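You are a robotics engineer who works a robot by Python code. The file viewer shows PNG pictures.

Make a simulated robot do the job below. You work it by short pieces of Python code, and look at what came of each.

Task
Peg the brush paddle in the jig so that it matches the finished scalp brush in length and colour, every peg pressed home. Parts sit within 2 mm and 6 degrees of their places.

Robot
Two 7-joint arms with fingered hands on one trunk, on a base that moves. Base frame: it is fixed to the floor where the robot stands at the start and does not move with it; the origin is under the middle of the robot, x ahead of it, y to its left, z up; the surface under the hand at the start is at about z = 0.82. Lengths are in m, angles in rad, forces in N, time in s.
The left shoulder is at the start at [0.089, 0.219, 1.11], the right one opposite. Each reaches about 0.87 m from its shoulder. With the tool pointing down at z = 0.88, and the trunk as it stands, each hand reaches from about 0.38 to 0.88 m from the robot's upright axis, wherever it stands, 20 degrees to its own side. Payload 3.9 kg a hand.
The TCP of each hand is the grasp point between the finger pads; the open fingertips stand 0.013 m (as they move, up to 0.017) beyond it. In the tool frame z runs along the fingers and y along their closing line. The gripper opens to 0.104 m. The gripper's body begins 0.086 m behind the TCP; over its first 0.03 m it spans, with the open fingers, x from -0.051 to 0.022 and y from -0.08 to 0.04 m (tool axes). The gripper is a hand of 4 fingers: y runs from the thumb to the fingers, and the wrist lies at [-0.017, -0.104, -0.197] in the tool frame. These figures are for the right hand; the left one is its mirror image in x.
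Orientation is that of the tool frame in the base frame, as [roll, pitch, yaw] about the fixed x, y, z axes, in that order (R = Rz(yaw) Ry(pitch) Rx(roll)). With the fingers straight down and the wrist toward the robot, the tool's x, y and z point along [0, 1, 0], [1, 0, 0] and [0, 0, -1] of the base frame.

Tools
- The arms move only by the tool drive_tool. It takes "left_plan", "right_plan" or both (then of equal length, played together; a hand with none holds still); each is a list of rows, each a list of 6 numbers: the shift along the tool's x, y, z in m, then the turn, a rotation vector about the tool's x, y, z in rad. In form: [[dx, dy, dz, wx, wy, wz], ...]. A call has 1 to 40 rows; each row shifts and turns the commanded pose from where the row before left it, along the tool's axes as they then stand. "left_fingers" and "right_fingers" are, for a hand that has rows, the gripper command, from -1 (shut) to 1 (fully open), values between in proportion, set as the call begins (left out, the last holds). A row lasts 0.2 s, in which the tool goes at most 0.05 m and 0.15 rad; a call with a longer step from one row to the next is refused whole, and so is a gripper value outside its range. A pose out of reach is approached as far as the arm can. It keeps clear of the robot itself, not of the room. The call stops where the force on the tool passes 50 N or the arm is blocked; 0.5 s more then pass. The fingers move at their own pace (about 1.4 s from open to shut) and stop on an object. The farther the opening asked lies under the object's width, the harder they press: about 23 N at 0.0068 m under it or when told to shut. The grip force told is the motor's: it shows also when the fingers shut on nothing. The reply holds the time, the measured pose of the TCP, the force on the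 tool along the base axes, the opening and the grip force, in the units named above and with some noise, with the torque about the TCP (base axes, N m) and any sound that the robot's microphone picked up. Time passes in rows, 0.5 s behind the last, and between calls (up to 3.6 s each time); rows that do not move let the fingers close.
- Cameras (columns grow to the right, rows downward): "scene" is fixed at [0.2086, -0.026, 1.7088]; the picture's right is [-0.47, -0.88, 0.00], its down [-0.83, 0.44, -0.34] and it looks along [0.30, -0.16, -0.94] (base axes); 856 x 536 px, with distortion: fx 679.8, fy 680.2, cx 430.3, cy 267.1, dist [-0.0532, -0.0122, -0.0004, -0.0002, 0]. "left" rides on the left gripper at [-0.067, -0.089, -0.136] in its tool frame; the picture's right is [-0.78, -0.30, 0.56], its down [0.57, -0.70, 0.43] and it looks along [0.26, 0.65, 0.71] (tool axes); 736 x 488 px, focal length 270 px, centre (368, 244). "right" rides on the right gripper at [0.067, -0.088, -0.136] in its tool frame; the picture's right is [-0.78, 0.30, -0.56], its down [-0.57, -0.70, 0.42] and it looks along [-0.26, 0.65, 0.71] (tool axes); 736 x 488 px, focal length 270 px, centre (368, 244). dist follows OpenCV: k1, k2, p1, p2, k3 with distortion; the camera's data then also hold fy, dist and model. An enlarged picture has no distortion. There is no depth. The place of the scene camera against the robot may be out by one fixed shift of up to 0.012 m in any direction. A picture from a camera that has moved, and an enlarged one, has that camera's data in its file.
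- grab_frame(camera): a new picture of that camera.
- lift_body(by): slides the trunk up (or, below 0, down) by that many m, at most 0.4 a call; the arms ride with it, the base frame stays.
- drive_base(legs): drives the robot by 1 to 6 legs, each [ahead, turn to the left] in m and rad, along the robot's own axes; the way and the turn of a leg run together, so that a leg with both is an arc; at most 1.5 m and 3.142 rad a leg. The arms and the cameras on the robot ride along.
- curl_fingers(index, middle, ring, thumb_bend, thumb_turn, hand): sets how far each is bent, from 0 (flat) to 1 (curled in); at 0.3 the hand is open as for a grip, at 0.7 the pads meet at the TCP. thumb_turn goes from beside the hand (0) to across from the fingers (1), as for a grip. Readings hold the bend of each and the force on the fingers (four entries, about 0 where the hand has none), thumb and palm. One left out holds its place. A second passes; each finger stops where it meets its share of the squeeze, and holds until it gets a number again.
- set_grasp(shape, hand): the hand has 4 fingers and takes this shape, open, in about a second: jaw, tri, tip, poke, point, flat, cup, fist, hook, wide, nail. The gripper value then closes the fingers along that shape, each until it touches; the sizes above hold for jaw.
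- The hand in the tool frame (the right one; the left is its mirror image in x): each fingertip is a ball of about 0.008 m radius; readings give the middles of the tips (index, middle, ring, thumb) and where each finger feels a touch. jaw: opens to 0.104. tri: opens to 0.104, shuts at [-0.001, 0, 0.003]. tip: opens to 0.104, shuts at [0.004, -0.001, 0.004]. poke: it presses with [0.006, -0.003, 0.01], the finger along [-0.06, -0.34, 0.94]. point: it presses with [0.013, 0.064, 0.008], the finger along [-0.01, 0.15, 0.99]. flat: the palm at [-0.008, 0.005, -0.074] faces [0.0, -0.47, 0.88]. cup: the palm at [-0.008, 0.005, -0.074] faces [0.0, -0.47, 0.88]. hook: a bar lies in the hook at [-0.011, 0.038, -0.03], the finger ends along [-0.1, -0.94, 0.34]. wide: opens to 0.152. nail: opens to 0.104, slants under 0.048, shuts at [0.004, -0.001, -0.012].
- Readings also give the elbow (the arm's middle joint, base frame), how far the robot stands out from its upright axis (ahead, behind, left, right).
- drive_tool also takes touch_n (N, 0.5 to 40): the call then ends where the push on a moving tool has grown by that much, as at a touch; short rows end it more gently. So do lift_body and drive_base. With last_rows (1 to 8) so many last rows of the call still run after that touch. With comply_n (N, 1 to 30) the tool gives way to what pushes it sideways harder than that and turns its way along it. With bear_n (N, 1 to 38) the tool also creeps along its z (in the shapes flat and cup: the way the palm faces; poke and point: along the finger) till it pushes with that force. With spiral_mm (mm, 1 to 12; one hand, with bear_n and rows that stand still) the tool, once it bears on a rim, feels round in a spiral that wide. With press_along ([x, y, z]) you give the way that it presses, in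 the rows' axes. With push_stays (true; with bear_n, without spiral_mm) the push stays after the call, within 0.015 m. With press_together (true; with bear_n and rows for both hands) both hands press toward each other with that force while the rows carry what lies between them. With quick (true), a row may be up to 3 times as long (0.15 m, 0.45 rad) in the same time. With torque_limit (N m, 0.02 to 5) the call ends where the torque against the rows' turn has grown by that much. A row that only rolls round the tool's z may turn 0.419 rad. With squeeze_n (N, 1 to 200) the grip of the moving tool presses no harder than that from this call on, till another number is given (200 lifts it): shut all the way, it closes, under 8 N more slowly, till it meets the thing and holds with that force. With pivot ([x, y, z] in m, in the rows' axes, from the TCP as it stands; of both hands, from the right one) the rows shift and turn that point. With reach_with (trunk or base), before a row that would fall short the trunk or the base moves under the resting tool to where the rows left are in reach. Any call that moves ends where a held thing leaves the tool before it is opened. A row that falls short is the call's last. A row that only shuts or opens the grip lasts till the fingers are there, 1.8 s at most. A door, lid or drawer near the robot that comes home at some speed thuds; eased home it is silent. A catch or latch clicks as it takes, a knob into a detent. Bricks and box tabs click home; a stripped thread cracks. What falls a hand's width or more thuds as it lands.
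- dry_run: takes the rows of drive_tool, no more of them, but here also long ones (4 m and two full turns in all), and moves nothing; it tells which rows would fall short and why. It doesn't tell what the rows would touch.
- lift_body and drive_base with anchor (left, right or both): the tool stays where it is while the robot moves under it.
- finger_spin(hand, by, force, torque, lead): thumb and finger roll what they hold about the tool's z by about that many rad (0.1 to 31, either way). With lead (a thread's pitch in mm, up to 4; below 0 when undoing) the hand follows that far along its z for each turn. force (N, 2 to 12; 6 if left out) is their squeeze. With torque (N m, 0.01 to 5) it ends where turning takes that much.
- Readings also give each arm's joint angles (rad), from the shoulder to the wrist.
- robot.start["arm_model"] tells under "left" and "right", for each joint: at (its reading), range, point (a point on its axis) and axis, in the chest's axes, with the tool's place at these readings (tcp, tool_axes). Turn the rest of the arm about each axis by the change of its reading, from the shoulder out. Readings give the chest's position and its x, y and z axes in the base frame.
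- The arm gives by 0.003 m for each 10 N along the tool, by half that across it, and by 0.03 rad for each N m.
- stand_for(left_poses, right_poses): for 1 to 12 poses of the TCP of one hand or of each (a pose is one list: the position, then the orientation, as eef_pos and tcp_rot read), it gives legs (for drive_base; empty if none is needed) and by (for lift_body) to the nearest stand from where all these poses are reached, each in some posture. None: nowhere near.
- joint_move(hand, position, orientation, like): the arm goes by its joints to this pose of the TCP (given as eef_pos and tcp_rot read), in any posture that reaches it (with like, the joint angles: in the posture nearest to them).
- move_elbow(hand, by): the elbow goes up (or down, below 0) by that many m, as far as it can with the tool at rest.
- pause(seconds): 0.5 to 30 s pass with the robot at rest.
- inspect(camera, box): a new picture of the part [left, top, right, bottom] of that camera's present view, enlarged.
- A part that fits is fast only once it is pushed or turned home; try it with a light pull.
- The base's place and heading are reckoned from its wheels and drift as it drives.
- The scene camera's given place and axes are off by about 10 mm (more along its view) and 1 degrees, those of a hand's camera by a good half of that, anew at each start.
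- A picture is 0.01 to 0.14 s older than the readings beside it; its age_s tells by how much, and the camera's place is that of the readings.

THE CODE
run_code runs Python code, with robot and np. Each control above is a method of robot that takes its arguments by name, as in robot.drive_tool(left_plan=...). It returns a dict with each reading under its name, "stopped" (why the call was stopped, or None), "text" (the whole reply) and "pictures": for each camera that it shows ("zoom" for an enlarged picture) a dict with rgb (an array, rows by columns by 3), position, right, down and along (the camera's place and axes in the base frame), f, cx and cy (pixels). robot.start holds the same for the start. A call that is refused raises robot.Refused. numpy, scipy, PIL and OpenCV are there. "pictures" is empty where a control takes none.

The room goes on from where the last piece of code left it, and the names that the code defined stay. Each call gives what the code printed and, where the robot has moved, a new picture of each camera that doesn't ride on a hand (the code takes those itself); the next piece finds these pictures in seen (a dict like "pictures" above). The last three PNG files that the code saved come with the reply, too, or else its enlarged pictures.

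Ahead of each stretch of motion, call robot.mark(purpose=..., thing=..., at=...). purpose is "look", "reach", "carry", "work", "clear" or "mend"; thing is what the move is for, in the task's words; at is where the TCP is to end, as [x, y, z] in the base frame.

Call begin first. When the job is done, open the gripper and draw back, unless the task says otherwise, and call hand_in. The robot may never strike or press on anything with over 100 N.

Request:
begin()

```text
The code runs in /workdir/runs/start0.
clock: 0.0
left_eef_pos: [0.5472, 0.1585, 1.1552]
left_tcp_rot: [-3.139, -0.001, 1.573]
left_force: [0.6, 0.1, -0.1]
left_wrist_torque: [0.01, -0.03, 0.0]
left_width: 0.1034
left_finger_force: 0.0
left_shape: jaw
left_bend: [0.3, 0.3, 0.3, 0.3, 0.98]
left_finger forces: [0.1, 0.0, 0.0, 0.1, 0.0, 0.1]
left_fingertips: [[-0.0123, 0.0589, 0.0023], [0.0102, 0.0598, 0.0042], [0.0358, 0.0599, -0.0002], [-0.0004, -0.0597, 0.0005]]
left_joint angles: [1.201, 0.915, -0.386, 2.028, 1.11, -2.011, 0.983]
left_elbow: [0.3274, 0.3878, 1.0993]
right_eef_pos: [0.5195, -0.3131, 1.1332]
right_tcp_rot: [3.141, -0.001, 1.572]
right_force: [-0.8, 0.1, 0.2]
right_wrist_torque: [0.01, -0.01, -0.01]
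right_width: 0.1036
right_finger_force: 0.1
right_shape: jaw
right_bend: [0.3, 0.3, 0.3, 0.3, 0.98]
right_finger forces: [0.1, 0.0, 0.0, 0.0, 0.1, 0.0]
right_fingertips: [[0.0128, 0.0583, 0.0036], [-0.0109, 0.0594, 0.0045], [-0.0357, 0.0592, 0.0008], [0.0005, -0.0601, 0.0008]]
right_joint angles: [0.115, 2.201, 0.293, 2.051, 1.925, -1.072, 0.682]
right_elbow: [0.0893, -0.4538, 1.2793]
trunk travel left (down, up): [-0.55, 0.39]
robot x, y, heading: [-0.0015, 0.0047, -0.001]
stands out: [0.625, 0.235, 0.465, 0.532]
chest position: [0.0005, -0.0, 1.0971]
chest axes: [[1.0, 0.0, -0.0002], [0.0, 1.0, 0.0], [0.0002, 0.0, 1.0]]
at 0 s; pictures: scene
```

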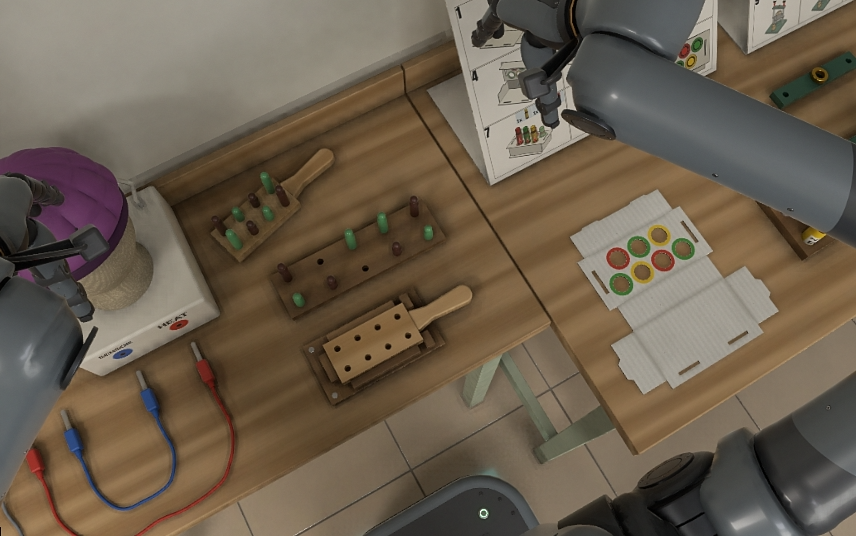

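```python
import numpy as np, cv2
from PIL import Image
print(robot.start.keys())
for k,v in robot.start['pictures'].items():
    print(k,{a:(b if a!='rgb' else b.shape) for a,b in v.items()})
def save(p,name): Image.fromarray(p['rgb']).save(name)
z={}
for n,b in dict(ref=[195,135,345,275],rack=[262,185,452,330],jig=[295,275,485,415]).items():
    r=robot.inspect(camera='scene',box=b)
    print(r['text'])
    z[n]=r['pictures']['zoom']
    print({a:(c if a!='rgb' else c.shape) for a,c in z[n].items()})
    save(z[n],n+'.png')
print(robot.start['arm_model'])
```

```text
dict_keys(['stopped', 'text', 'clock', 'left_eef_pos', 'left_tcp_rot', 'left_force', 'left_wrist_torque', 'left_width', 'left_finger_force', 'left_shape', 'left_bend', 'left_finger forces', 'left_fingertips', 'left_joint angles', 'left_elbow', 'right_eef_pos', 'right_tcp_rot', 'right_force', 'right_wrist_torque', 'right_width', 'right_finger_force', 'right_shape', 'right_bend', 'right_finger forces', 'right_fingertips', 'right_joint angles', 'right_elbow', 'trunk travel left (down, up)', 'robot x, y, heading', 'stands out', 'chest position', 'chest axes', 'pictures', 'arm_model'])
scene {'position': array([ 0.2086, -0.026 ,  1.7088]), 'right': array([-0.4712, -0.882 ,  0.    ]), 'down': array([-0.828 ,  0.4423, -0.3446]), 'along': array([ 0.304 , -0.1624, -0.9387]), 'f': 679.8, 'cx': 430.3, 'cy': 267.1, 'fy': 680.2, 'dist': array([-0.0532, -0.0122, -0.0004, -0.0002,  0.    ]), 'model': 'radial', 'age_s': 0.032, 'rgb': (536, 856, 3)}
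right {'position': array([ 0.4307, -0.2443,  1.2686]), 'right': array([ 0.2962, -0.7762,  0.5565]), 'down': array([-0.7011, -0.5724, -0.4253]), 'along': array([ 0.6487, -0.2642, -0.7137]), 'f': 270.1, 'cx': 368.0, 'cy': 244.0, 'age_s': 0.053, 'rgb': (488, 736, 3)}
left {'position': array([0.4617, 0.0911, 1.2927]), 'right': array([-0.2969, -0.7756, -0.557 ]), 'down': array([-0.7017,  0.5728, -0.4236]), 'along': array([ 0.6476,  0.2651, -0.7144]), 'f': 270.1, 'cx': 368.0, 'cy': 244.0, 'age_s': 0.034, 'rgb': (488, 736, 3)}
3.80 times; it has an f, cx and cy of its own
{'position': array([ 0.2086, -0.026 ,  1.7088]), 'right': array([-0.4712, -0.882 ,  0.    ]), 'down': array([-0.828 ,  0.4423, -0.3446]), 'along': array([ 0.304 , -0.1624, -0.9387]), 'f': 2584.8, 'cx': 1041.4, 'cy': 506.2, 'age_s': 0.032, 'rgb': (537, 856, 3)}
3.69 times; it has an f, cx and cy of its own
{'position': array([ 0.2086, -0.026 ,  1.7088]), 'right': array([-0.4712, -0.882 ,  0.    ]), 'down': array([-0.828 ,  0.4423, -0.3446]), 'along': array([ 0.304 , -0.1624, -0.9387]), 'f': 2506.4, 'cx': 699.2, 'cy': 303.7, 'age_s': 0.032, 'rgb': (537, 856, 3)}
3.82 times; it has an f, cx and cy of its own
{'position': array([ 0.2086, -0.026 ,  1.7088]), 'right': array([-0.4712, -0.882 ,  0.    ]), 'down': array([-0.828 ,  0.4423, -0.3446]), 'along': array([ 0.304 , -0.1624, -0.9387]), 'f': 2594.0, 'cx': 582.6, 'cy': -30.3, 'age_s': 0.032, 'rgb': (537, 856, 3)}
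{'left': {'at': [1.20044, 0.91368, -0.38537, 2.02755, 1.11055, -2.0101, 0.98314], 'range': [[-1.15192, 2.96706], [-0.40143, 2.56563], [-2.56563, 2.56563], [0.03491, 2.51327], [-2.86234, 2.86234], [-2.00713, 2.00713], [-3.00197, 3.00197]], 'point': [[0.0698, 0.1536, 0.0001], [0.089, 0.2192, 0.0126], [0.1551, 0.2745, 0.0028], [0.3254, 0.3879, -0.0002], [0.3687, 0.316, 0.0754], [0.4434, 0.1756, 0.2549], [0.4765, 0.1756, 0.211]], 'axis': [[0.0, -0.9554, -0.2955], [0.3617, -0.2755, 0.8907], [-0.7621, -0.6376, 0.1124], [0.3616, -0.5631, -0.7431], [-0.1459, 0.753, -0.6416], [-0.6645, -0.5551, -0.5003], [-0.6013, -0.0004, 0.799]], 'slides': [False, False, False, False, False, False, False], 'tcp': [0.5478, 0.1589, 0.0583], 'tool_axes': [[-0.001, 1.0, -0.0002], [1.0, 0.001, -0.0006], [-0.0006, -0.0002, -1.0]]}, 'right': {'at': [0.11554, 2.20051, 0.29322, 2.05129, 1.92457, -1.07146, 0.68173], 'range': [[-1.15192, 2.96706], [-0.40143, 2.56563], [-2.56563, 2.56563], [0.03491, 2.51327], [-2.86234, 2.86234], [-2.00713, 2.00713], [-3.00197, 3.00197]], 'point': [[0.0698, -0.1535, 0.0001], [0.0722, -0.223, 0.0002], [0.0689, -0.2931, 0.0511], [0.0888, -0.4508, 0.18], [0.1912, -0.4091, 0.2032], [0.4152, -0.3287, 0.233], [0.4483, -0.3287, 0.1891]], 'axis': [[0.0, -0.9553, 0.2956], [-0.9933, -0.0341, -0.1103], [-0.0374, -0.8088, 0.5868], [-0.3916, 0.5521, 0.7361], [0.8326, 0.5532, 0.0279], [0.5032, -0.7764, 0.3793], [0.6019, 0.0, -0.7985]], 'slides': [False, False, False, False, False, False, False], 'tcp': [0.5196, -0.3119, 0.0364], 'tool_axes': [[0.0, 1.0, -0.0001], [1.0, 0.0, 0.0001], [0.0001, -0.0001, -1.0]]}}
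at 0 s; pictures: ref.png, rack.png, jig.png
```

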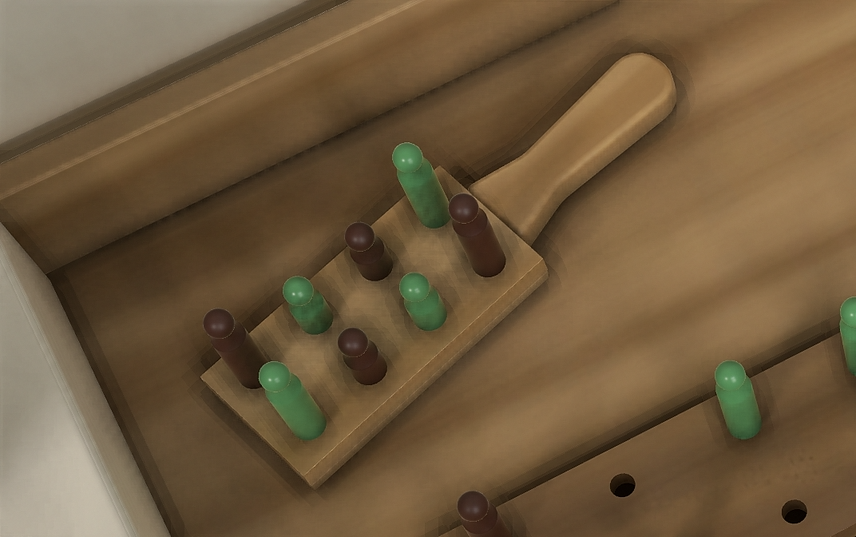

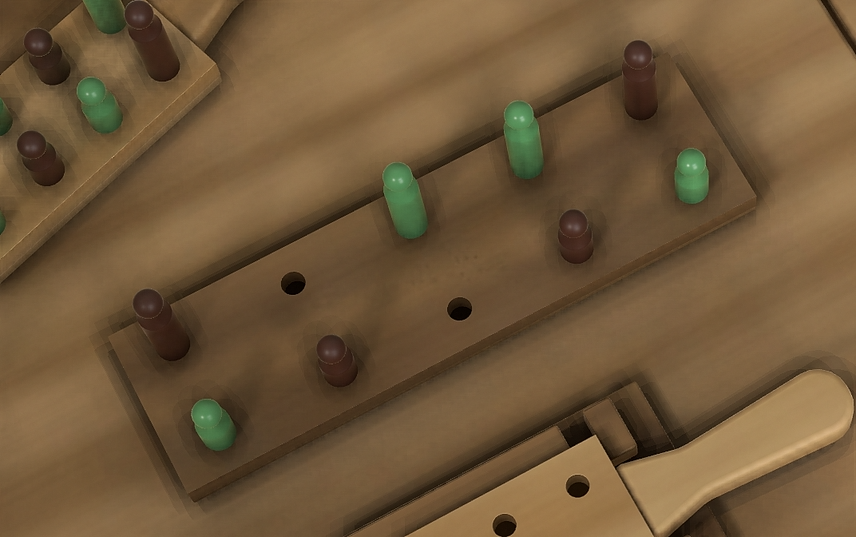

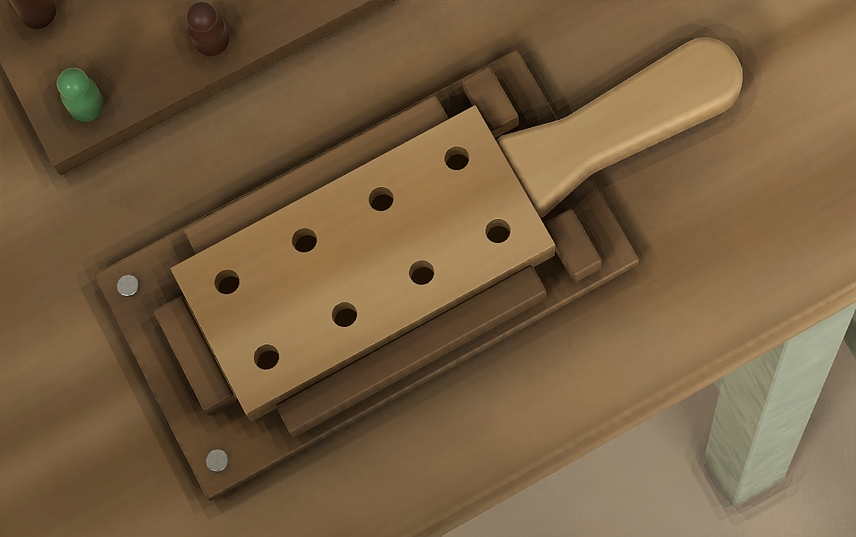

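```python
for c in ['left','right']:
    r=robot.grab_frame(camera=c); p=r['pictures'][c]
    Image.fromarray(p['rgb']).resize((1472,976),Image.LANCZOS).save(c+'.png')
    z[c]=p
```

```text
at 0 s; pictures: left.png, right.png
```

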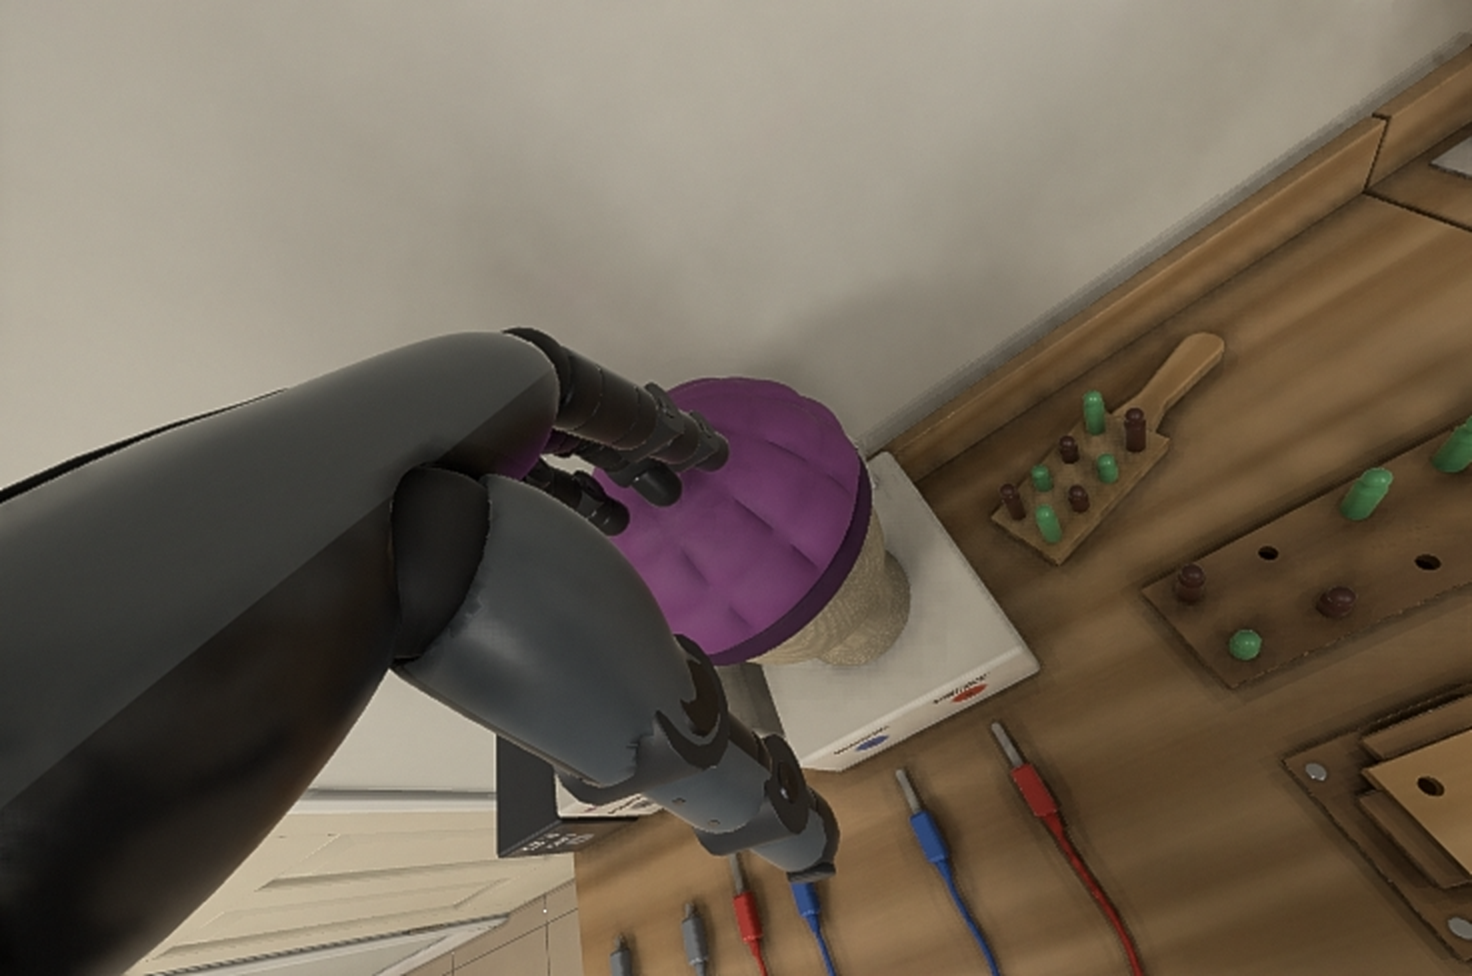

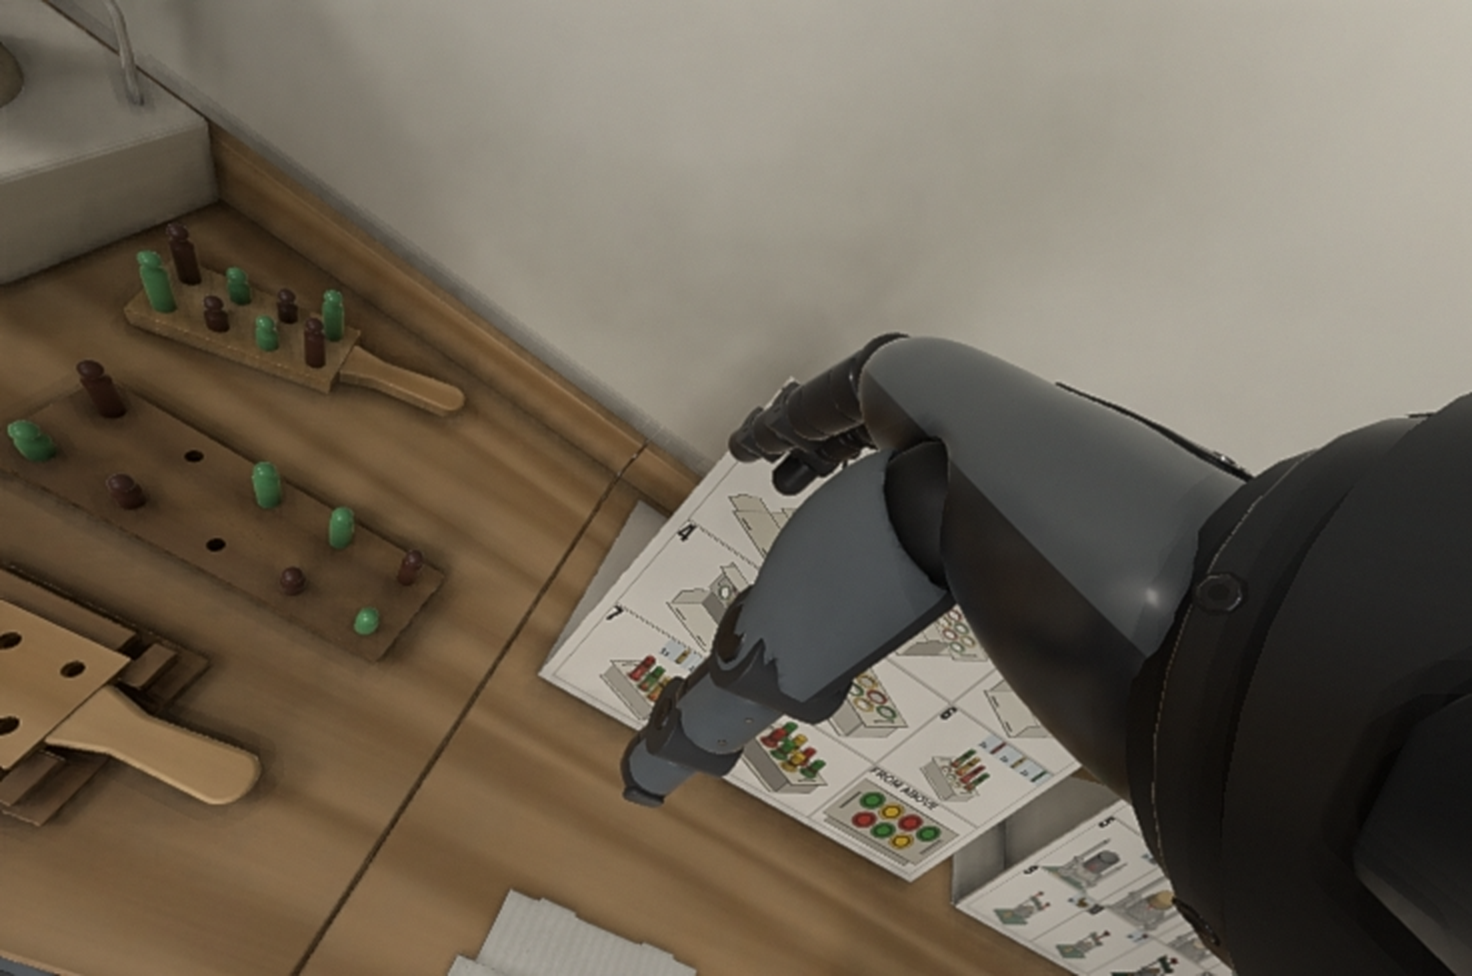

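```python
def zoom(cam,box,name=None):
    r=robot.inspect(camera=cam,box=[int(b) for b in box]); p=r['pictures']['zoom']
    if name: save(p,name+'.png'); z[name]=p
    return p
def ray(p,u,v):
    d=p['along']+p['right']*(u-p['cx'])/p['f']+p['down']*(v-p['cy'])/p['f']
    return d/np.linalg.norm(d)
def hit(p,u,v,h):
    d=ray(p,u,v); return p['position']+d*(h-p['position'][2])/d[2]
def proj(p,X):
    d=np.asarray(X)-p['position']; w=d@p['along']
    return np.stack([p['cx']+p['f']*(d@p['right'])/w,p['cy']+p['f']*(d@p['down'])/w],-1)
zoom('right',[50,100,240,220],'r_ref')
zoom('right',[0,170,240,340],'r_rack')
zoom('right',[0,270,150,420],'r_jig')
for n in ['r_ref','r_rack','r_jig']: print({a:(c if a!='rgb' else c.shape) for a,c in z[n].items()})
```

```text
{'position': array([ 0.4307, -0.2443,  1.2686]), 'right': array([ 0.2962, -0.7762,  0.5565]), 'down': array([-0.7011, -0.5724, -0.4253]), 'along': array([ 0.6487, -0.2642, -0.7137]), 'f': 1046.5, 'cx': 1231.8, 'cy': 569.4, 'age_s': 0.053, 'rgb': (488, 736, 3)}
{'position': array([ 0.4307, -0.2443,  1.2686]), 'right': array([ 0.2962, -0.7762,  0.5565]), 'down': array([-0.7011, -0.5724, -0.4253]), 'along': array([ 0.6487, -0.2642, -0.7137]), 'f': 775.5, 'cx': 1056.4, 'cy': 212.4, 'age_s': 0.053, 'rgb': (488, 736, 3)}
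{'position': array([ 0.4307, -0.2443,  1.2686]), 'right': array([ 0.2962, -0.7762,  0.5565]), 'down': array([-0.7011, -0.5724, -0.4253]), 'along': array([ 0.6487, -0.2642, -0.7137]), 'f': 878.9, 'cx': 1197.2, 'cy': -84.6, 'age_s': 0.053, 'rgb': (488, 736, 3)}
at 0 s; pictures: r_ref.png, r_rack.png, r_jig.png
```

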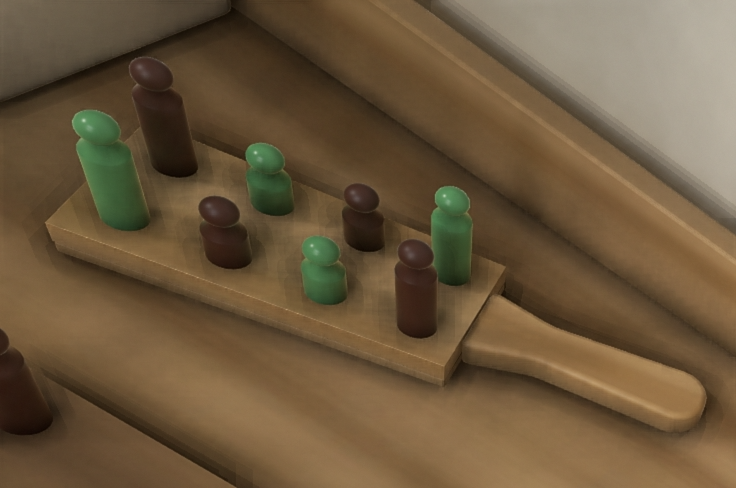

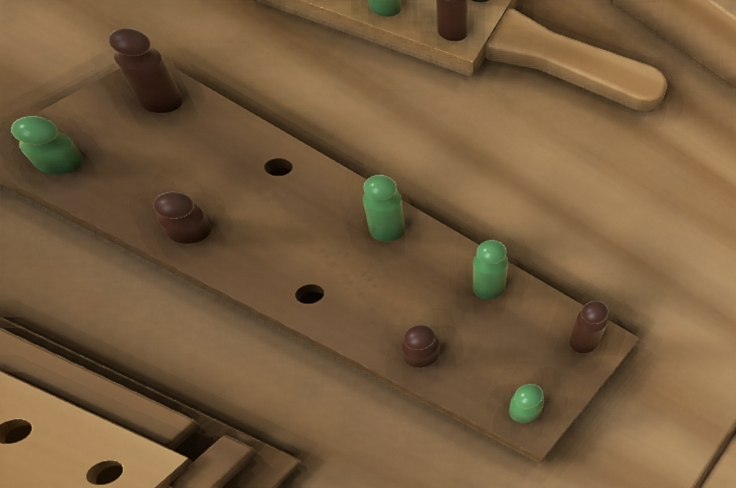

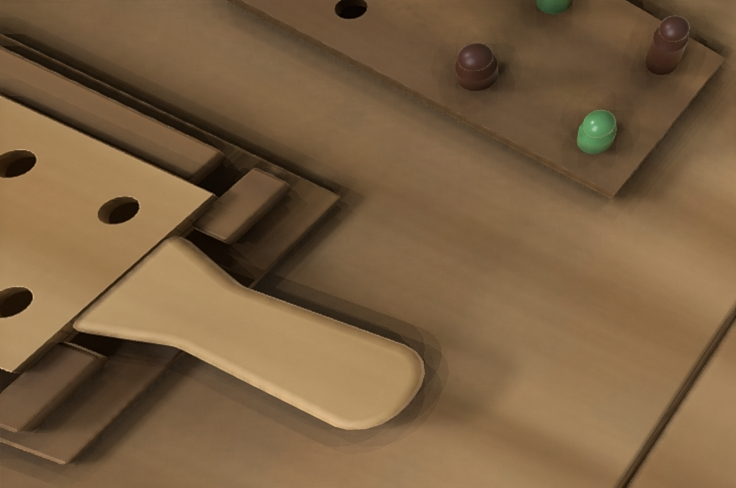

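```python
zoom('left',[480,155,630,295],'l_ref')
zoom('left',[560,195,736,350],'l_rack')
zoom('left',[620,340,736,488],'l_jig')
for n in ['l_ref','l_rack','l_jig']: print({a:(c if a!='rgb' else c.shape) for a,c in z[n].items()})
```

```text
{'position': array([0.4617, 0.0911, 1.2927]), 'right': array([-0.2969, -0.7756, -0.557 ]), 'down': array([-0.7017,  0.5728, -0.4236]), 'along': array([ 0.6476,  0.2651, -0.7144]), 'f': 941.7, 'cx': -283.8, 'cy': 310.2, 'age_s': 0.034, 'rgb': (488, 736, 3)}
{'position': array([0.4617, 0.0911, 1.2927]), 'right': array([-0.2969, -0.7756, -0.557 ]), 'down': array([-0.7017,  0.5728, -0.4236]), 'along': array([ 0.6476,  0.2651, -0.7144]), 'f': 850.5, 'cx': -422.6, 'cy': 154.3, 'age_s': 0.034, 'rgb': (488, 736, 3)}
{'position': array([0.4617, 0.0911, 1.2927]), 'right': array([-0.2969, -0.7756, -0.557 ]), 'down': array([-0.7017,  0.5728, -0.4236]), 'along': array([ 0.6476,  0.2651, -0.7144]), 'f': 890.8, 'cx': -477.4, 'cy': -316.5, 'age_s': 0.034, 'rgb': (488, 736, 3)}
at 0 s; pictures: l_ref.png, l_rack.png, l_jig.png
```

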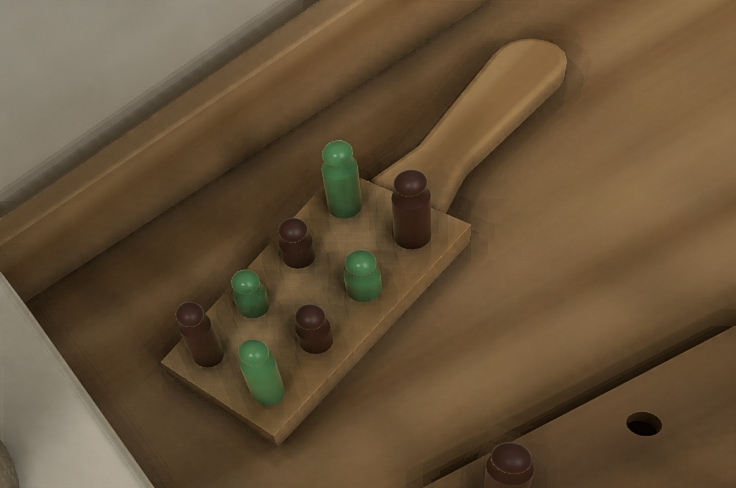

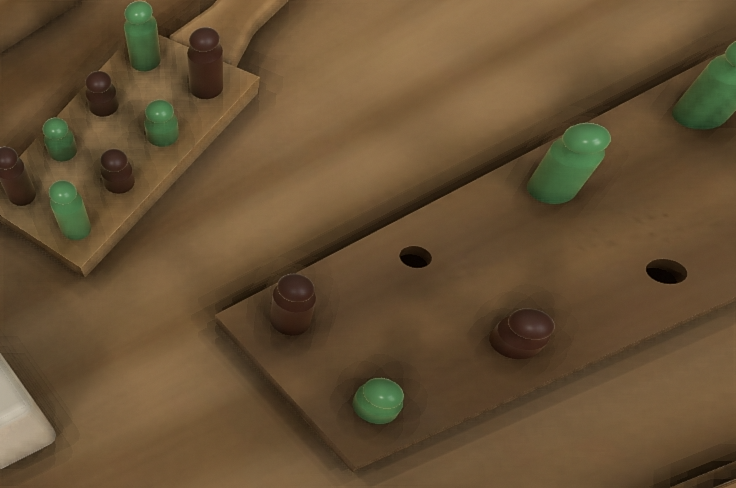

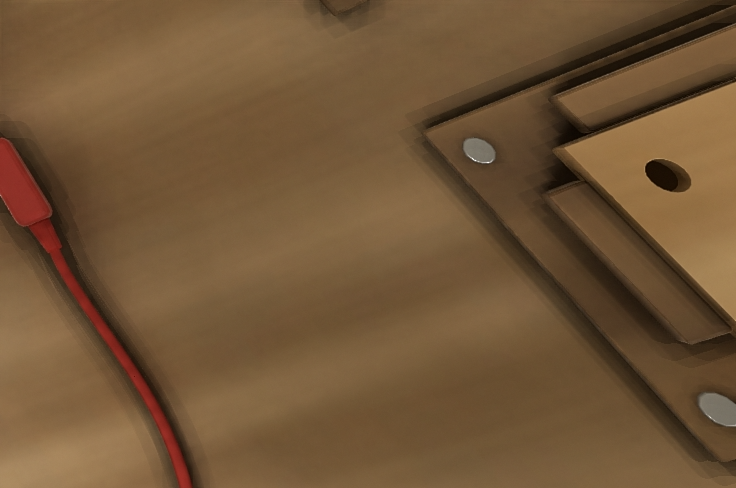

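```python
from scipy.optimize import least_squares
from scipy.spatial.transform import Rotation as Rot
obs0={
'ref':dict(F0=(219,324),F1=(298,291),F2=(360,237),F3=(407,157),N0=(274,376),N1=(353,342),N2=(414,287),N3=(464,208),cFL=(201,377),cNL=(310,478),cNR=(543,261),cFR=(439,166)),
'r_ref':dict(F0=(151,74),F1=(265,158),F2=(361,198),F3=(452,201),N0=(97,127),N1=(219,211),N2=(320,250),N3=(415,254),cNL=(46,224),cNR=(444,366),cFR=(506,268)),
'l_ref':dict(F0=(190,315),F1=(246,281),F2=(293,230),F3=(338,152),N0=(254,352),N1=(310,317),N2=(361,262),N3=(410,183),cFL=(162,362),cNL=(277,437),cNR=(471,225)),
'rack':dict(RF0=(148,304),RF2=(397,177),RF3=(518,115),RF4=(637,54),RN0=(206,413),RN1=(331,349),RN3=(572,223),RN4=(691,162),RF1=(293,283),RN2=(459,309),rFL=(108,336),rNR=(756,199),rFR=(671,53)),
'r_rack':dict(RF0=(130,42),RF2=(380,188),RF3=(491,252),RF4=(594,313),RN0=(35,130),RN1=(174,205),RN3=(420,339),RN4=(529,396),RF1=(278,167),RN2=(310,294),rNR=(541,461),rFR=(639,340)),
'l_rack':dict(RF0=(295,288),RF2=(587,138),RN0=(383,392),RN1=(531,324),RF1=(415,257),RN2=(666,271),rFL=(215,316)),
'jig':dict(HF0=(227,282),HF3=(456,158),s1=(127,285),pFL=(171,268),pFR=(477,106)),
'r_jig':dict(HF3=(118,210),pFR=(216,196)),
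'l_jig':dict(HF0=(668,175),s1=(479,150),pFL=(556,148))}
camof=lambda n:{'r_':1,'l_':2}.get(n[:2],0)
names=sorted({k for o in obs0.values() for k in o})
def corr(p,c):
    R=Rot.from_rotvec(c[3:]).as_matrix(); q=dict(p)
    q['position']=p['position']+c[:3]
    for k in ['right','down','along']: q[k]=R@p[k]
    return q
X0=[]
for k in names:
    for n,o in obs0.items():
        if k in o: X0.append(hit(z[n],*o[k],0.85)); break
def res(x):
    C=x[:18].reshape(3,6); X=dict(zip(names,x[18:].reshape(-1,3))); r=[]
    for n,o in obs0.items():
        q=corr(z[n],C[camof(n)])
        for k,uv in o.items(): r+=list((proj(q,X[k])-uv)/1.0)
    r+=list(C[0]/[.01,.01,.012,.012,.012,.012])+list(C[1]/([.004]*3+[.007]*3))+list(C[2]/([.004]*3+[.007]*3))
    for a,b in [('RF1','RN2'),('rFL','RF1'),('rFR','RF1'),('rNR','RF1'),('HF0','HF3'),('pFL','HF0'),('pFR','HF0'),('cFL','cNL'),('cNR','cNL'),('cFR','cNL'),('RN0','RN4'),('RF0','RF4')]:
        r.append((X[a][2]-X[b][2])/0.0003)
    return np.array(r)
s=least_squares(res,np.r_[np.zeros(18),np.ravel(X0)],x_scale=0.01)
np.set_printoptions(precision=4,suppress=True,linewidth=160)
C0=s.x[:18].reshape(3,6); P0=dict(zip(names,s.x[18:].reshape(-1,3)))
print(C0,np.sqrt(np.mean(s.fun**2)))
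for k in names: print(k,P0[k])
q=corr(z['jig'],C0[0])
hp=dict(HF0=(227,282),HF1=(304,240),HF2=(381,199),HF3=(456,158),HN0=(266,356),HN1=(344,314),HN2=(421,272),HN3=(498,231))
for k,uv in hp.items(): P0[k]=hit(q,*uv,P0['HF0'][2]); print(k,P0[k])
print(hit(q,215,282,P0['HF0'][2])-hit(q,240,282,P0['HF0'][2]))
```

```text
[[-0.0124  0.0001 -0.0028  0.005  -0.0084 -0.0246]
 [-0.0049  0.0017  0.0094  0.0023  0.0036  0.0026]
 [ 0.0068 -0.0018 -0.0091  0.0021  0.0012  0.0116]] 0.6474119752139066
F0 [0.6621 0.0446 0.8937]
F1 [0.671  0.0166 0.8748]
F2 [ 0.6798 -0.0111  0.8744]
F3 [ 0.6883 -0.0391  0.8946]
HF0 [ 0.4379 -0.0176  0.8529]
HF3 [ 0.4378 -0.1045  0.8531]
N0 [0.6345 0.0357 0.8937]
N1 [0.6433 0.008  0.8743]
N2 [ 0.6518 -0.0198  0.8749]
N3 [ 0.6606 -0.0477  0.8939]
RF0 [ 0.5594 -0.003   0.8898]
RF1 [ 0.5596 -0.0515  0.8461]
RF2 [ 0.559  -0.1004  0.8901]
RF3 [ 0.5589 -0.1488  0.8904]
RF4 [ 0.5589 -0.1975  0.8898]
RN0 [ 0.5207 -0.003   0.8704]
RN1 [ 0.5205 -0.0516  0.87  ]
RN2 [ 0.5206 -0.1001  0.846 ]
RN3 [ 0.5206 -0.149   0.869 ]
RN4 [ 0.5201 -0.1977  0.8704]
cFL [0.6712 0.0623 0.8497]
cFR [ 0.7063 -0.0486  0.8497]
cNL [0.6165 0.0445 0.8497]
cNR [ 0.6524 -0.0653  0.8497]
pFL [ 0.4521 -0.002   0.8527]
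pFR [ 0.4511 -0.1201  0.8528]
rFL [0.5744 0.0164 0.8461]
rFR [ 0.5727 -0.218   0.8461]
rNR [ 0.5046 -0.2167  0.846 ]
s1 [0.4577 0.013  0.8407]
HF0 [ 0.4382 -0.0172  0.8529]
HF1 [ 0.4383 -0.0464  0.8529]
HF2 [ 0.438  -0.0757  0.8529]
HF3 [ 0.4381 -0.1048  0.8529]
HN0 [ 0.4093 -0.0171  0.8529]
HN1 [ 0.409  -0.0463  0.8529]
HN2 [ 0.4089 -0.0755  0.8529]
HN3 [ 0.4085 -0.1049  0.8529]
[0.0042 0.0073 0.    ]
at 0 s; pictures: none, as the robot has not moved
```

```python
S=robot.start['pictures']
def undist(p,u,v):
    K=np.array([[p['f'],0,p['cx']],[0,p['fy'],p['cy']],[0,0,1]])
    x=cv2.undistortPoints(np.array([[[u,v]]],float),K,p['dist'])[0,0]
    return p['cx']+p['f']*x[0],p['cy']+p['f']*x[1]
sc=corr(S['scene'],C0[0]); rc=corr(z['right'],C0[1]); lc=corr(z['left'],C0[2])
def tri(lst):
    A=np.zeros((3,3));b=np.zeros(3)
    for p,uv in lst:
        d=ray(p,*uv);M=np.eye(3)-np.outer(d,d);A+=M;b+=M@p['position']
    return np.linalg.solve(A,b)
print('sheet foot',tri([(sc,undist(sc,490,184)),(rc,(269.5,337))]), hit(sc,*undist(sc,490,184),0.833))
print('sheet back foot',hit(sc,*undist(sc,427,90),0.833),hit(rc,320,251,0.833))
for h in [0.95,1.0,1.05]: print('sheet top',hit(rc,396,189,h),'cap edge',hit(sc,*undist(sc,128,215),h),hit(lc,435,245,h))
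print('box corner',tri([(sc,undist(sc,218,312)),(lc,(519,332))]))
def Rof(rpy): return Rot.from_euler('xyz',rpy).as_matrix()
def Ryaw(a): return Rot.from_euler('z',a).as_matrix()@np.array([[0,1,0],[1,0,0],[0,0,-1.]])
def rows_from(poses,p,R):
    out=[]
    for q,Q in poses:
        out.append(list(R.T@(q-p))+list(Rot.from_matrix(R.T@Q).as_rotvec())); p,R=q,Q
    return [[float(a) for a in r] for r in out]
p=np.array(robot.start['right_eef_pos']);R=Rof(robot.start['right_tcp_rot'])
for yaw in [0,30,45,60,90,-45]:
    Q=Ryaw(np.radians(yaw))
    pts=[[.52,-.05,.93],[.52,-.05,.865],[.52,0,.865],[.56,-.2,.88],[.41,-.105,.87],[.41,-.017,.87],[.44,-.017,.87]]
    r=robot.dry_run(right_plan=rows_from([(np.array(x),Q) for x in pts],p,R))
    print(yaw,r['text'])
```

```text
sheet foot [ 0.5471 -0.3139  0.8428] [ 0.5513 -0.317   0.833 ]
sheet back foot [ 0.736  -0.3172  0.833 ] [ 0.7357 -0.3167  0.833 ]
sheet top [ 0.8957 -0.3712  0.95  ] cap edge [0.6905 0.1329 0.95  ] [0.6908 0.1218 0.95  ]
sheet top [ 0.8241 -0.3516  1.    ] cap edge [0.6578 0.1224 1.    ] [0.6575 0.117  1.    ]
sheet top [ 0.7524 -0.332   1.05  ] cap edge [0.6251 0.1119 1.05  ] [0.6242 0.1121 1.05  ]
box corner [0.5625 0.0984 0.8477]
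0 right hand would fall short: row 1, 2, 3, 4, 5, 6, 7 (row 1: joint 1, 2 at its end (1 is at the shoulder); short by 0.041 m and 0.0 rad; another posture of the arm reaches the last pose; with reach_with the robot looks for a place from which the rows are in reach)
right fingertips at the last pose, as now bent (base frame): [[0.5, -0.004, 0.867], [0.501, -0.027, 0.866], [0.499, -0.051, 0.87], [0.381, -0.016, 0.869]]
30 right hand would fall short: row 1, 2, 3, 4, 5, 6, 7 (row 1: joint 1, 2 at its end (1 is at the shoulder); short by 0.006 m and 0.0 rad; another posture of the arm reaches the last pose; with reach_with the robot looks for a place from which the rows are in reach)
right fingertips at the last pose, as now bent (base frame): [[0.486, 0.024, 0.867], [0.498, 0.004, 0.866], [0.509, -0.017, 0.87], [0.389, -0.046, 0.869]]
45 right hand would fall short: row 2, 3, 4, 6, 7 (row 2: joint 1, 2 at its end (1 is at the shoulder); short by 0.065 m and 0.0 rad; another posture of the arm reaches the last pose; with reach_with the robot looks for a place from which the rows are in reach)
right fingertips at the last pose, as now bent (base frame): [[0.474, 0.034, 0.867], [0.491, 0.019, 0.866], [0.507, 0.001, 0.87], [0.398, -0.058, 0.869]]
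60 right hand would fall short: row 1, 2, 3, 4, 7 (row 1: joint 1, 2 at its end (1 is at the shoulder); short by 0.01 m and 0.035 rad; another posture of the arm reaches the last pose; with reach_with the robot looks for a place from which the rows are in reach)
right fingertips at the last pose, as now bent (base frame): [[0.46, 0.041, 0.867], [0.48, 0.03, 0.866], [0.5, 0.018, 0.87], [0.41, -0.068, 0.869]]
90 right hand would fall short: row 1, 2, 3, 4, 5, 6, 7 (row 1: joint 1, 2 at its end (1 is at the shoulder); short by 0.043 m and 0.192 rad; another posture of the arm reaches the last pose; with reach_with the robot looks for a place from which the rows are in reach)
right fingertips at the last pose, as now bent (base frame): [[0.429, 0.043, 0.867], [0.452, 0.044, 0.866], [0.476, 0.043, 0.87], [0.44, -0.076, 0.869]]
-45 right hand would fall short: row 1, 2, 3, 4, 5, 6, 7 (row 1: joint 1, 2 at its end (1 is at the shoulder); short by 0.103 m and 0.244 rad; another posture of the arm reaches the last pose; with reach_with the robot looks for a place from which the rows are in reach)
right fingertips at the last pose, as now bent (base frame): [[0.491, -0.049, 0.867], [0.475, -0.066, 0.866], [0.457, -0.082, 0.87], [0.398, 0.027, 0.869]]
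at 0 s; pictures: scene
```

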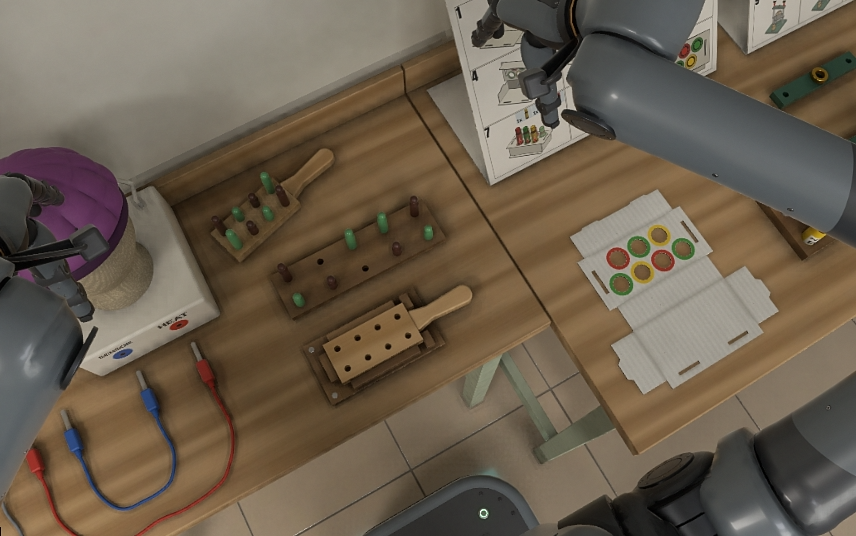

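```python
AM=robot.start['arm_model']
def fk(hand,q,chest):
    m=AM[hand];Rm=np.eye(3);t=np.zeros(3);pts=[]
    for i in range(7):
        a=np.array(m['axis'][i]);a/=np.linalg.norm(a);pt=np.array(m['point'][i])
        pts.append(Rm@pt+t+chest)
        Ri=Rot.from_rotvec(a*(q[i]-m['at'][i])).as_matrix()
        t=t+Rm@(pt-Ri@pt);Rm=Rm@Ri
    return Rm@np.array(m['tcp'])+t+chest, Rm@np.array(m['tool_axes']).T, np.array(pts)
def ik(hand,p,R,q0,chest,w=0.003):
    lo,hi=np.array(AM[hand]['range']).T
    mid=(lo+hi)/2
    def f(q):
        a,B,_=fk(hand,q,chest)
        return np.r_[a-p,0.3*Rot.from_matrix(B@R.T).as_rotvec(),w*((q-mid)/((hi-lo)/2))**4]
    s=least_squares(f,np.clip(q0,lo+1e-3,hi-1e-3),bounds=(lo,hi),max_nfev=60)
    return s.x,np.linalg.norm(s.fun[:6]),np.min(np.minimum(s.x-lo,hi-s.x))
ch=np.array(robot.start['chest position'])
for hand,yaws in [('right',[0,30,45,60,90]),('left',[0,-30,-45,-60])]:
  q0=np.array(AM[hand]['at'])
  for dz in [0,0.1,0.2,0.3]:
    for yaw in yaws:
        o=[]
        for x in [[.52,0,.865],[.56,-.2,.88],[.41,-.105,.87],[.41,-.017,.87]]:
            q,e,m=ik(hand,np.array(x),Ryaw(np.radians(yaw)),q0,ch+[0,0,dz]);o.append((round(e,3),round(m,2)))
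        print(hand,dz,yaw,[(float(a),float(b)) for a,b in o],q.round(2),fk(hand,q,ch+[0,0,dz])[2][3].round(2))
```

```text
right 0 0 [(0.086, 0.0), (0.0, 0.07), (0.02, 0.0), (0.047, 0.0)] [-1.15  2.57  1.12  2.51  0.9  -1.03  1.96] [ 0.24 -0.39  1.24]
right 0 30 [(0.062, 0.0), (0.0, 0.1), (0.007, 0.0), (0.012, 0.0)] [-1.15  2.57  1.03  2.49  0.72 -0.74  1.61] [ 0.24 -0.4   1.24]
right 0 45 [(0.058, 0.0), (0.0, 0.09), (0.0, 0.0), (0.002, 0.0)] [-1.15  2.57  1.01  2.43  0.79 -0.55  1.31] [ 0.24 -0.4   1.24]
right 0 60 [(0.06, 0.0), (0.0, 0.03), (0.0, 0.03), (0.0, 0.0)] [-1.13  2.57  1.01  2.39  1.07 -0.38  0.86] [ 0.24 -0.39  1.24]
right 0 90 [(0.084, 0.0), (0.025, 0.0), (0.0, 0.13), (0.016, 0.0)] [-1.15  2.57  1.21  2.24  2.21 -0.48 -0.56] [ 0.24 -0.39  1.24]
right 0.1 0 [(0.134, 0.0), (0.027, 0.0), (0.035, 0.0), (0.094, 0.0)] [-1.15  2.57  0.78  2.51  0.49 -0.85  2.17] [ 0.24 -0.4   1.33]
right 0.1 30 [(0.115, 0.0), (0.022, 0.0), (0.081, 0.0), (0.068, 0.0)] [-1.15  2.57  0.71  2.44  0.24 -0.55  1.89] [ 0.24 -0.4   1.33]
right 0.1 45 [(0.112, 0.0), (0.023, 0.0), (0.058, 0.0), (0.106, 0.0)] [-1.15  2.57  0.81  2.33  2.86  0.26 -0.92] [ 0.24 -0.4   1.33]
right 0.1 60 [(0.113, 0.0), (0.0, 0.61), (0.04, 0.0), (0.059, 0.0)] [-1.15  2.57  0.7   2.33  0.25 -0.18  1.44] [ 0.24 -0.4   1.33]
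right 0.1 90 [(0.131, 0.0), (0.0, 0.79), (0.021, 0.0), (0.068, 0.0)] [-1.15  2.57  0.94  2.35  1.9  -0.21 -0.45] [ 0.24 -0.4   1.33]
right 0.2 0 [(0.196, 0.0), (0.101, 0.0), (0.152, 0.0), (0.158, 0.0)] [-1.15  2.57  0.56  2.47  0.21 -0.72  2.32] [ 0.24 -0.4   1.43]
right 0.2 30 [(0.183, 0.0), (0.0, 0.65), (0.0, 0.29), (0.16, 0.0)] [-1.15  2.57  0.67  2.38  2.86  0.42 -0.8 ] [ 0.24 -0.4   1.43]
right 0.2 45 [(0.181, 0.0), (0.0, 0.7), (0.0, 0.3), (0.145, 0.0)] [-1.15  2.57  0.72  2.35  2.86  0.29 -0.97] [ 0.24 -0.4   1.43]
right 0.2 60 [(0.182, 0.0), (0.0, 0.79), (0.0, 0.32), (0.137, 0.0)] [-1.15  2.57  0.76  2.32  2.86  0.15 -1.14] [ 0.24 -0.4   1.43]
right 0.2 90 [(0.191, 0.0), (0.0, 0.85), (0.0, 0.43), (0.135, 0.0)] [-1.15  2.57  0.7   2.39  1.54 -0.03 -0.27] [ 0.24 -0.4   1.43]
right 0.3 0 [(0.295, 0.0), (0.0, 0.95), (0.0, 0.67), (0.257, 0.0)] [-1.15  2.57  0.52  2.4   2.86  0.58 -0.45] [ 0.24 -0.41  1.53]
right 0.3 30 [(0.0, 0.84), (0.0, 0.95), (0.0, 0.61), (0.0, 0.72)] [ 0.11  0.55 -1.09  1.8  -0.1  -0.85  0.78] [ 0.12 -0.35  1.14]
right 0.3 45 [(0.0, 0.86), (0.0, 0.99), (0.0, 0.6), (0.0, 0.69)] [ 0.09  0.54 -1.    1.82  0.16 -0.78  0.33] [ 0.11 -0.35  1.14]
right 0.3 60 [(0.0, 0.88), (0.0, 1.09), (0.0, 0.6), (0.0, 0.69)] [ 0.22  0.64 -1.07  1.83  0.46 -0.72  0.05] [ 0.15 -0.37  1.16]
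right 0.3 90 [(0.0, 0.85), (0.0, 0.88), (0.0, 0.7), (0.0, 0.76)] [ 0.47  0.69 -1.16  1.76  1.11 -0.77 -0.66] [ 0.22 -0.37  1.19]
left 0 0 [(0.0, 0.33), (0.0, 0.62), (0.0, 0.27), (0.0, 0.05)] [ 1.37  0.82 -1.52  2.46  0.72 -1.64  1.97] [0.35 0.35 1.1 ]
left 0 -30 [(0.0, 0.33), (0.0, 0.74), (0.0, 0.22), (0.0, 0.14)] [ 0.3   0.22 -0.81  2.37  0.1  -1.81  0.51] [0.18 0.26 0.83]
left 0 -45 [(0.0, 0.36), (0.0, 0.77), (0.0, 0.23), (0.0, 0.09)] [ 0.47  0.52 -0.8   2.43  0.51 -1.61  0.52] [0.23 0.34 0.88]
left 0 -60 [(0.0, 0.42), (0.0, 0.77), (0.0, 0.25), (0.0, 0.1)] [ 0.53  0.64 -0.76  2.41  0.78 -1.47  0.32] [0.24 0.36 0.9 ]
left 0.1 0 [(0.0, 0.49), (0.0, 0.51), (0.0, 0.42), (0.0, 0.23)] [ 0.97  0.7  -1.55  2.29  0.31 -1.64  1.83] [0.32 0.35 1.08]
left 0.1 -30 [(0.0, 0.47), (0.0, 0.63), (0.0, 0.39), (0.0, 0.28)] [ 0.07  0.25 -0.87  2.24 -0.04 -1.49  0.43] [0.11 0.27 0.91]
left 0.1 -45 [(0.0, 0.5), (0.0, 0.66), (0.0, 0.38), (0.0, 0.25)] [ 0.12  0.34 -0.81  2.26  0.21 -1.43  0.22] [0.13 0.3  0.92]
left 0.1 -60 [(0.0, 0.54), (0.0, 0.67), (0.0, 0.39), (0.0, 0.24)] [ 0.27  0.52 -0.82  2.27  0.53 -1.33  0.1 ] [0.17 0.34 0.95]
left 0.2 0 [(0.0, 0.7), (0.0, 0.36), (0.0, 0.48), (0.0, 0.54)] [ 0.22  0.4  -1.17  1.96 -0.27 -1.47  1.28] [0.15 0.31 1.03]
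left 0.2 -30 [(0.0, 0.71), (0.0, 0.5), (0.0, 0.64), (0.0, 0.47)] [ 0.14  0.48 -1.03  2.04 -0.04 -1.16  0.68] [0.13 0.33 1.03]
left 0.2 -45 [(0.0, 0.72), (0.0, 0.54), (0.0, 0.62), (0.0, 0.45)] [ 0.17  0.53 -0.99  2.07  0.19 -1.08  0.39] [0.14 0.35 1.04]
left 0.2 -60 [(0.0, 0.75), (0.0, 0.55), (0.0, 0.61), (0.0, 0.45)] [ 0.25  0.59 -0.98  2.07  0.46 -1.02  0.11] [0.16 0.36 1.06]
left 0.3 0 [(0.0, 0.73), (0.0, 0.06), (0.0, 0.54), (0.0, 0.73)] [ 0.13  0.33 -1.17  1.64 -0.39 -1.19  1.35] [0.12 0.29 1.12]
left 0.3 -30 [(0.0, 0.84), (0.0, 0.29), (0.0, 0.69), (0.0, 0.77)] [ 0.15  0.47 -1.14  1.74 -0.13 -0.88  0.83] [0.13 0.33 1.13]
left 0.3 -45 [(0.0, 0.86), (0.0, 0.32), (0.0, 0.73), (0.0, 0.75)] [ 0.18  0.51 -1.11  1.77  0.1  -0.79  0.47] [0.14 0.34 1.14]
left 0.3 -60 [(0.0, 0.88), (0.0, 0.3), (0.0, 0.76), (0.0, 0.74)] [ 0.23  0.53 -1.08  1.78  0.41 -0.77  0.07] [0.15 0.34 1.15]
at 0 s; pictures: none, as the robot has not moved
```

```python
p=np.array(robot.start['left_eef_pos']);R=Rof(robot.start['left_tcp_rot'])
for dz in [0,0.1,0.2]:
  for yaw in [0,-30,-45,-60,-90,30]:
    Q=Ryaw(np.radians(yaw))
    pts=[[.52,-.05,1.0],[.52,-.05,.865],[.52,0,.865],[.56,-.2,.88],[.52,-.2,.865],[.41,-.105,.87],[.41,-.017,.87],[.44,-.017,.95]]
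    r=robot.dry_run(left_plan=rows_from([(np.array(x)-[0,0,dz],Q) for x in pts],p,R))
    print(dz,yaw,r['text'].split('\n')[0])
```

```text
0 0 every row is in reach
0 -30 every row is in reach
0 -45 every row is in reach
0 -60 every row is in reach
0 -90 every row is in reach
0 30 every row is in reach
0.1 0 every row is in reach
0.1 -30 every row is in reach
0.1 -45 every row is in reach
0.1 -60 every row is in reach
0.1 -90 every row is in reach
0.1 30 every row is in reach
0.2 0 every row is in reach
0.2 -30 every row is in reach
0.2 -45 every row is in reach
0.2 -60 every row is in reach
0.2 -90 every row is in reach
0.2 30 left hand would fall short: row 4, 5 (row 4: the arm would meet the robot's body; short by 0.012 m and 0.0 rad; another posture of the arm reaches the last pose; with reach_with the robot looks for a place from which the rows are in reach)
at 0 s; pictures: scene
```

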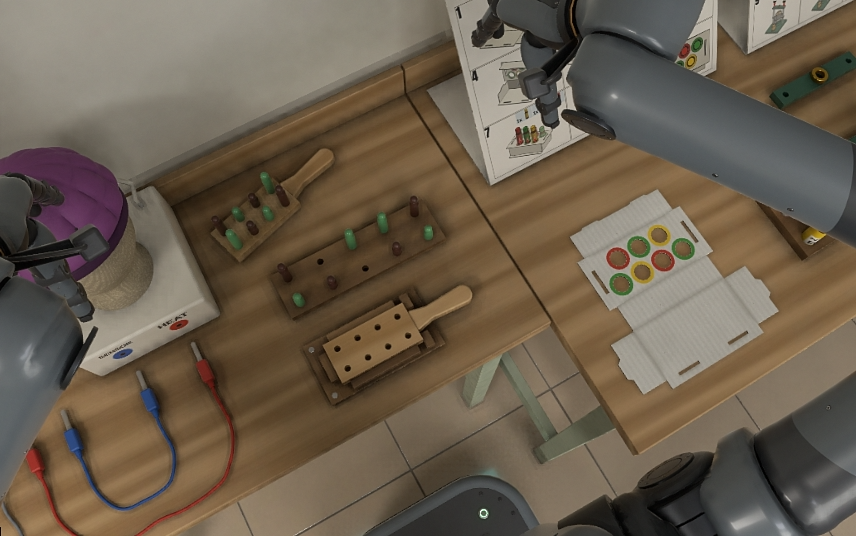

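```python
def show(r,hand='left'):
    print('stopped:',r['stopped'],'| t',r['clock'])
    for k in ['eef_pos','tcp_rot','force','wrist_torque','width','finger_force','bend','finger forces','fingertips','joint angles','elbow']:
        print('  ',k,r.get(hand+'_'+k))
    ex=[k for k in r if k not in robot.start]
    for k in ex: print('  ',k,r[k])
r=robot.grab_frame(camera='left'); print(r.keys())
robot.mark(purpose='reach',thing='short brown peg',at=[0.5205,-0.0516,0.865])
r=robot.lift_body(by=0.15)
r=robot.set_grasp(shape='tri',hand='left'); print(r['text']); last=r
p=robot.grab_frame(camera='left')['pictures']['left']; z['L1']=p
Image.fromarray(p['rgb']).resize((1472,976),Image.LANCZOS).save('left.png')
```

```text
dict_keys(['stopped', 'text', 'taken', 'pictures'])
clock: 3.3
left_eef_pos: [0.5482, 0.1584, 1.3047]
left_tcp_rot: [-3.139, -0.001, 1.573]
left_force: [0.5, -0.3, -0.6]
left_wrist_torque: [-0.01, -0.01, 0.01]
left_width: 0.1035
left_finger_force: 0.2
left_shape: tri
left_bend: [0.3, 0.3, 0.93, 0.3, 0.98]
left_finger forces: [0.0, 0.0, 0.1, 0.0, 0.1, 0.1]
left_fingertips: [[-0.0123, 0.0589, 0.0023], [0.0102, 0.0598, 0.0042], [0.0299, -0.007, -0.0517], [-0.0004, -0.0597, 0.0005]]
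left_joint angles: [1.204, 0.913, -0.386, 2.025, 1.112, -2.012, 0.983]
left_elbow: [0.327, 0.3864, 1.245]
right_eef_pos: [0.5195, -0.3116, 1.2833]
right_tcp_rot: [3.141, -0.001, 1.572]
right_force: [-0.5, -0.3, 0.5]
right_wrist_torque: [0.04, 0.02, 0.0]
right_width: 0.1036
right_finger_force: 0.1
right_shape: jaw
right_bend: [0.3, 0.3, 0.3, 0.3, 0.98]
right_finger forces: [0.1, 0.1, 0.1, 0.0, 0.0, 0.0]
right_fingertips: [[0.0128, 0.0583, 0.0036], [-0.0109, 0.0594, 0.0045], [-0.0352, 0.0598, -0.0001], [0.0005, -0.0601, 0.0008]]
right_joint angles: [0.113, 2.204, 0.298, 2.047, 1.93, -1.073, 0.679]
right_elbow: [0.0888, -0.4478, 1.4244]
trunk travel left (down, up): [-0.7, 0.24]
robot x, y, heading: [-0.0015, 0.0047, -0.001]
stands out: [0.625, 0.235, 0.465, 0.531]
chest position: [0.0006, 0.0008, 1.245]
chest axes: [[1.0, 0.0, 0.0], [0.0, 1.0, 0.0], [0.0, 0.0, 1.0]]
at 3 s; pictures: scene, left.png
```

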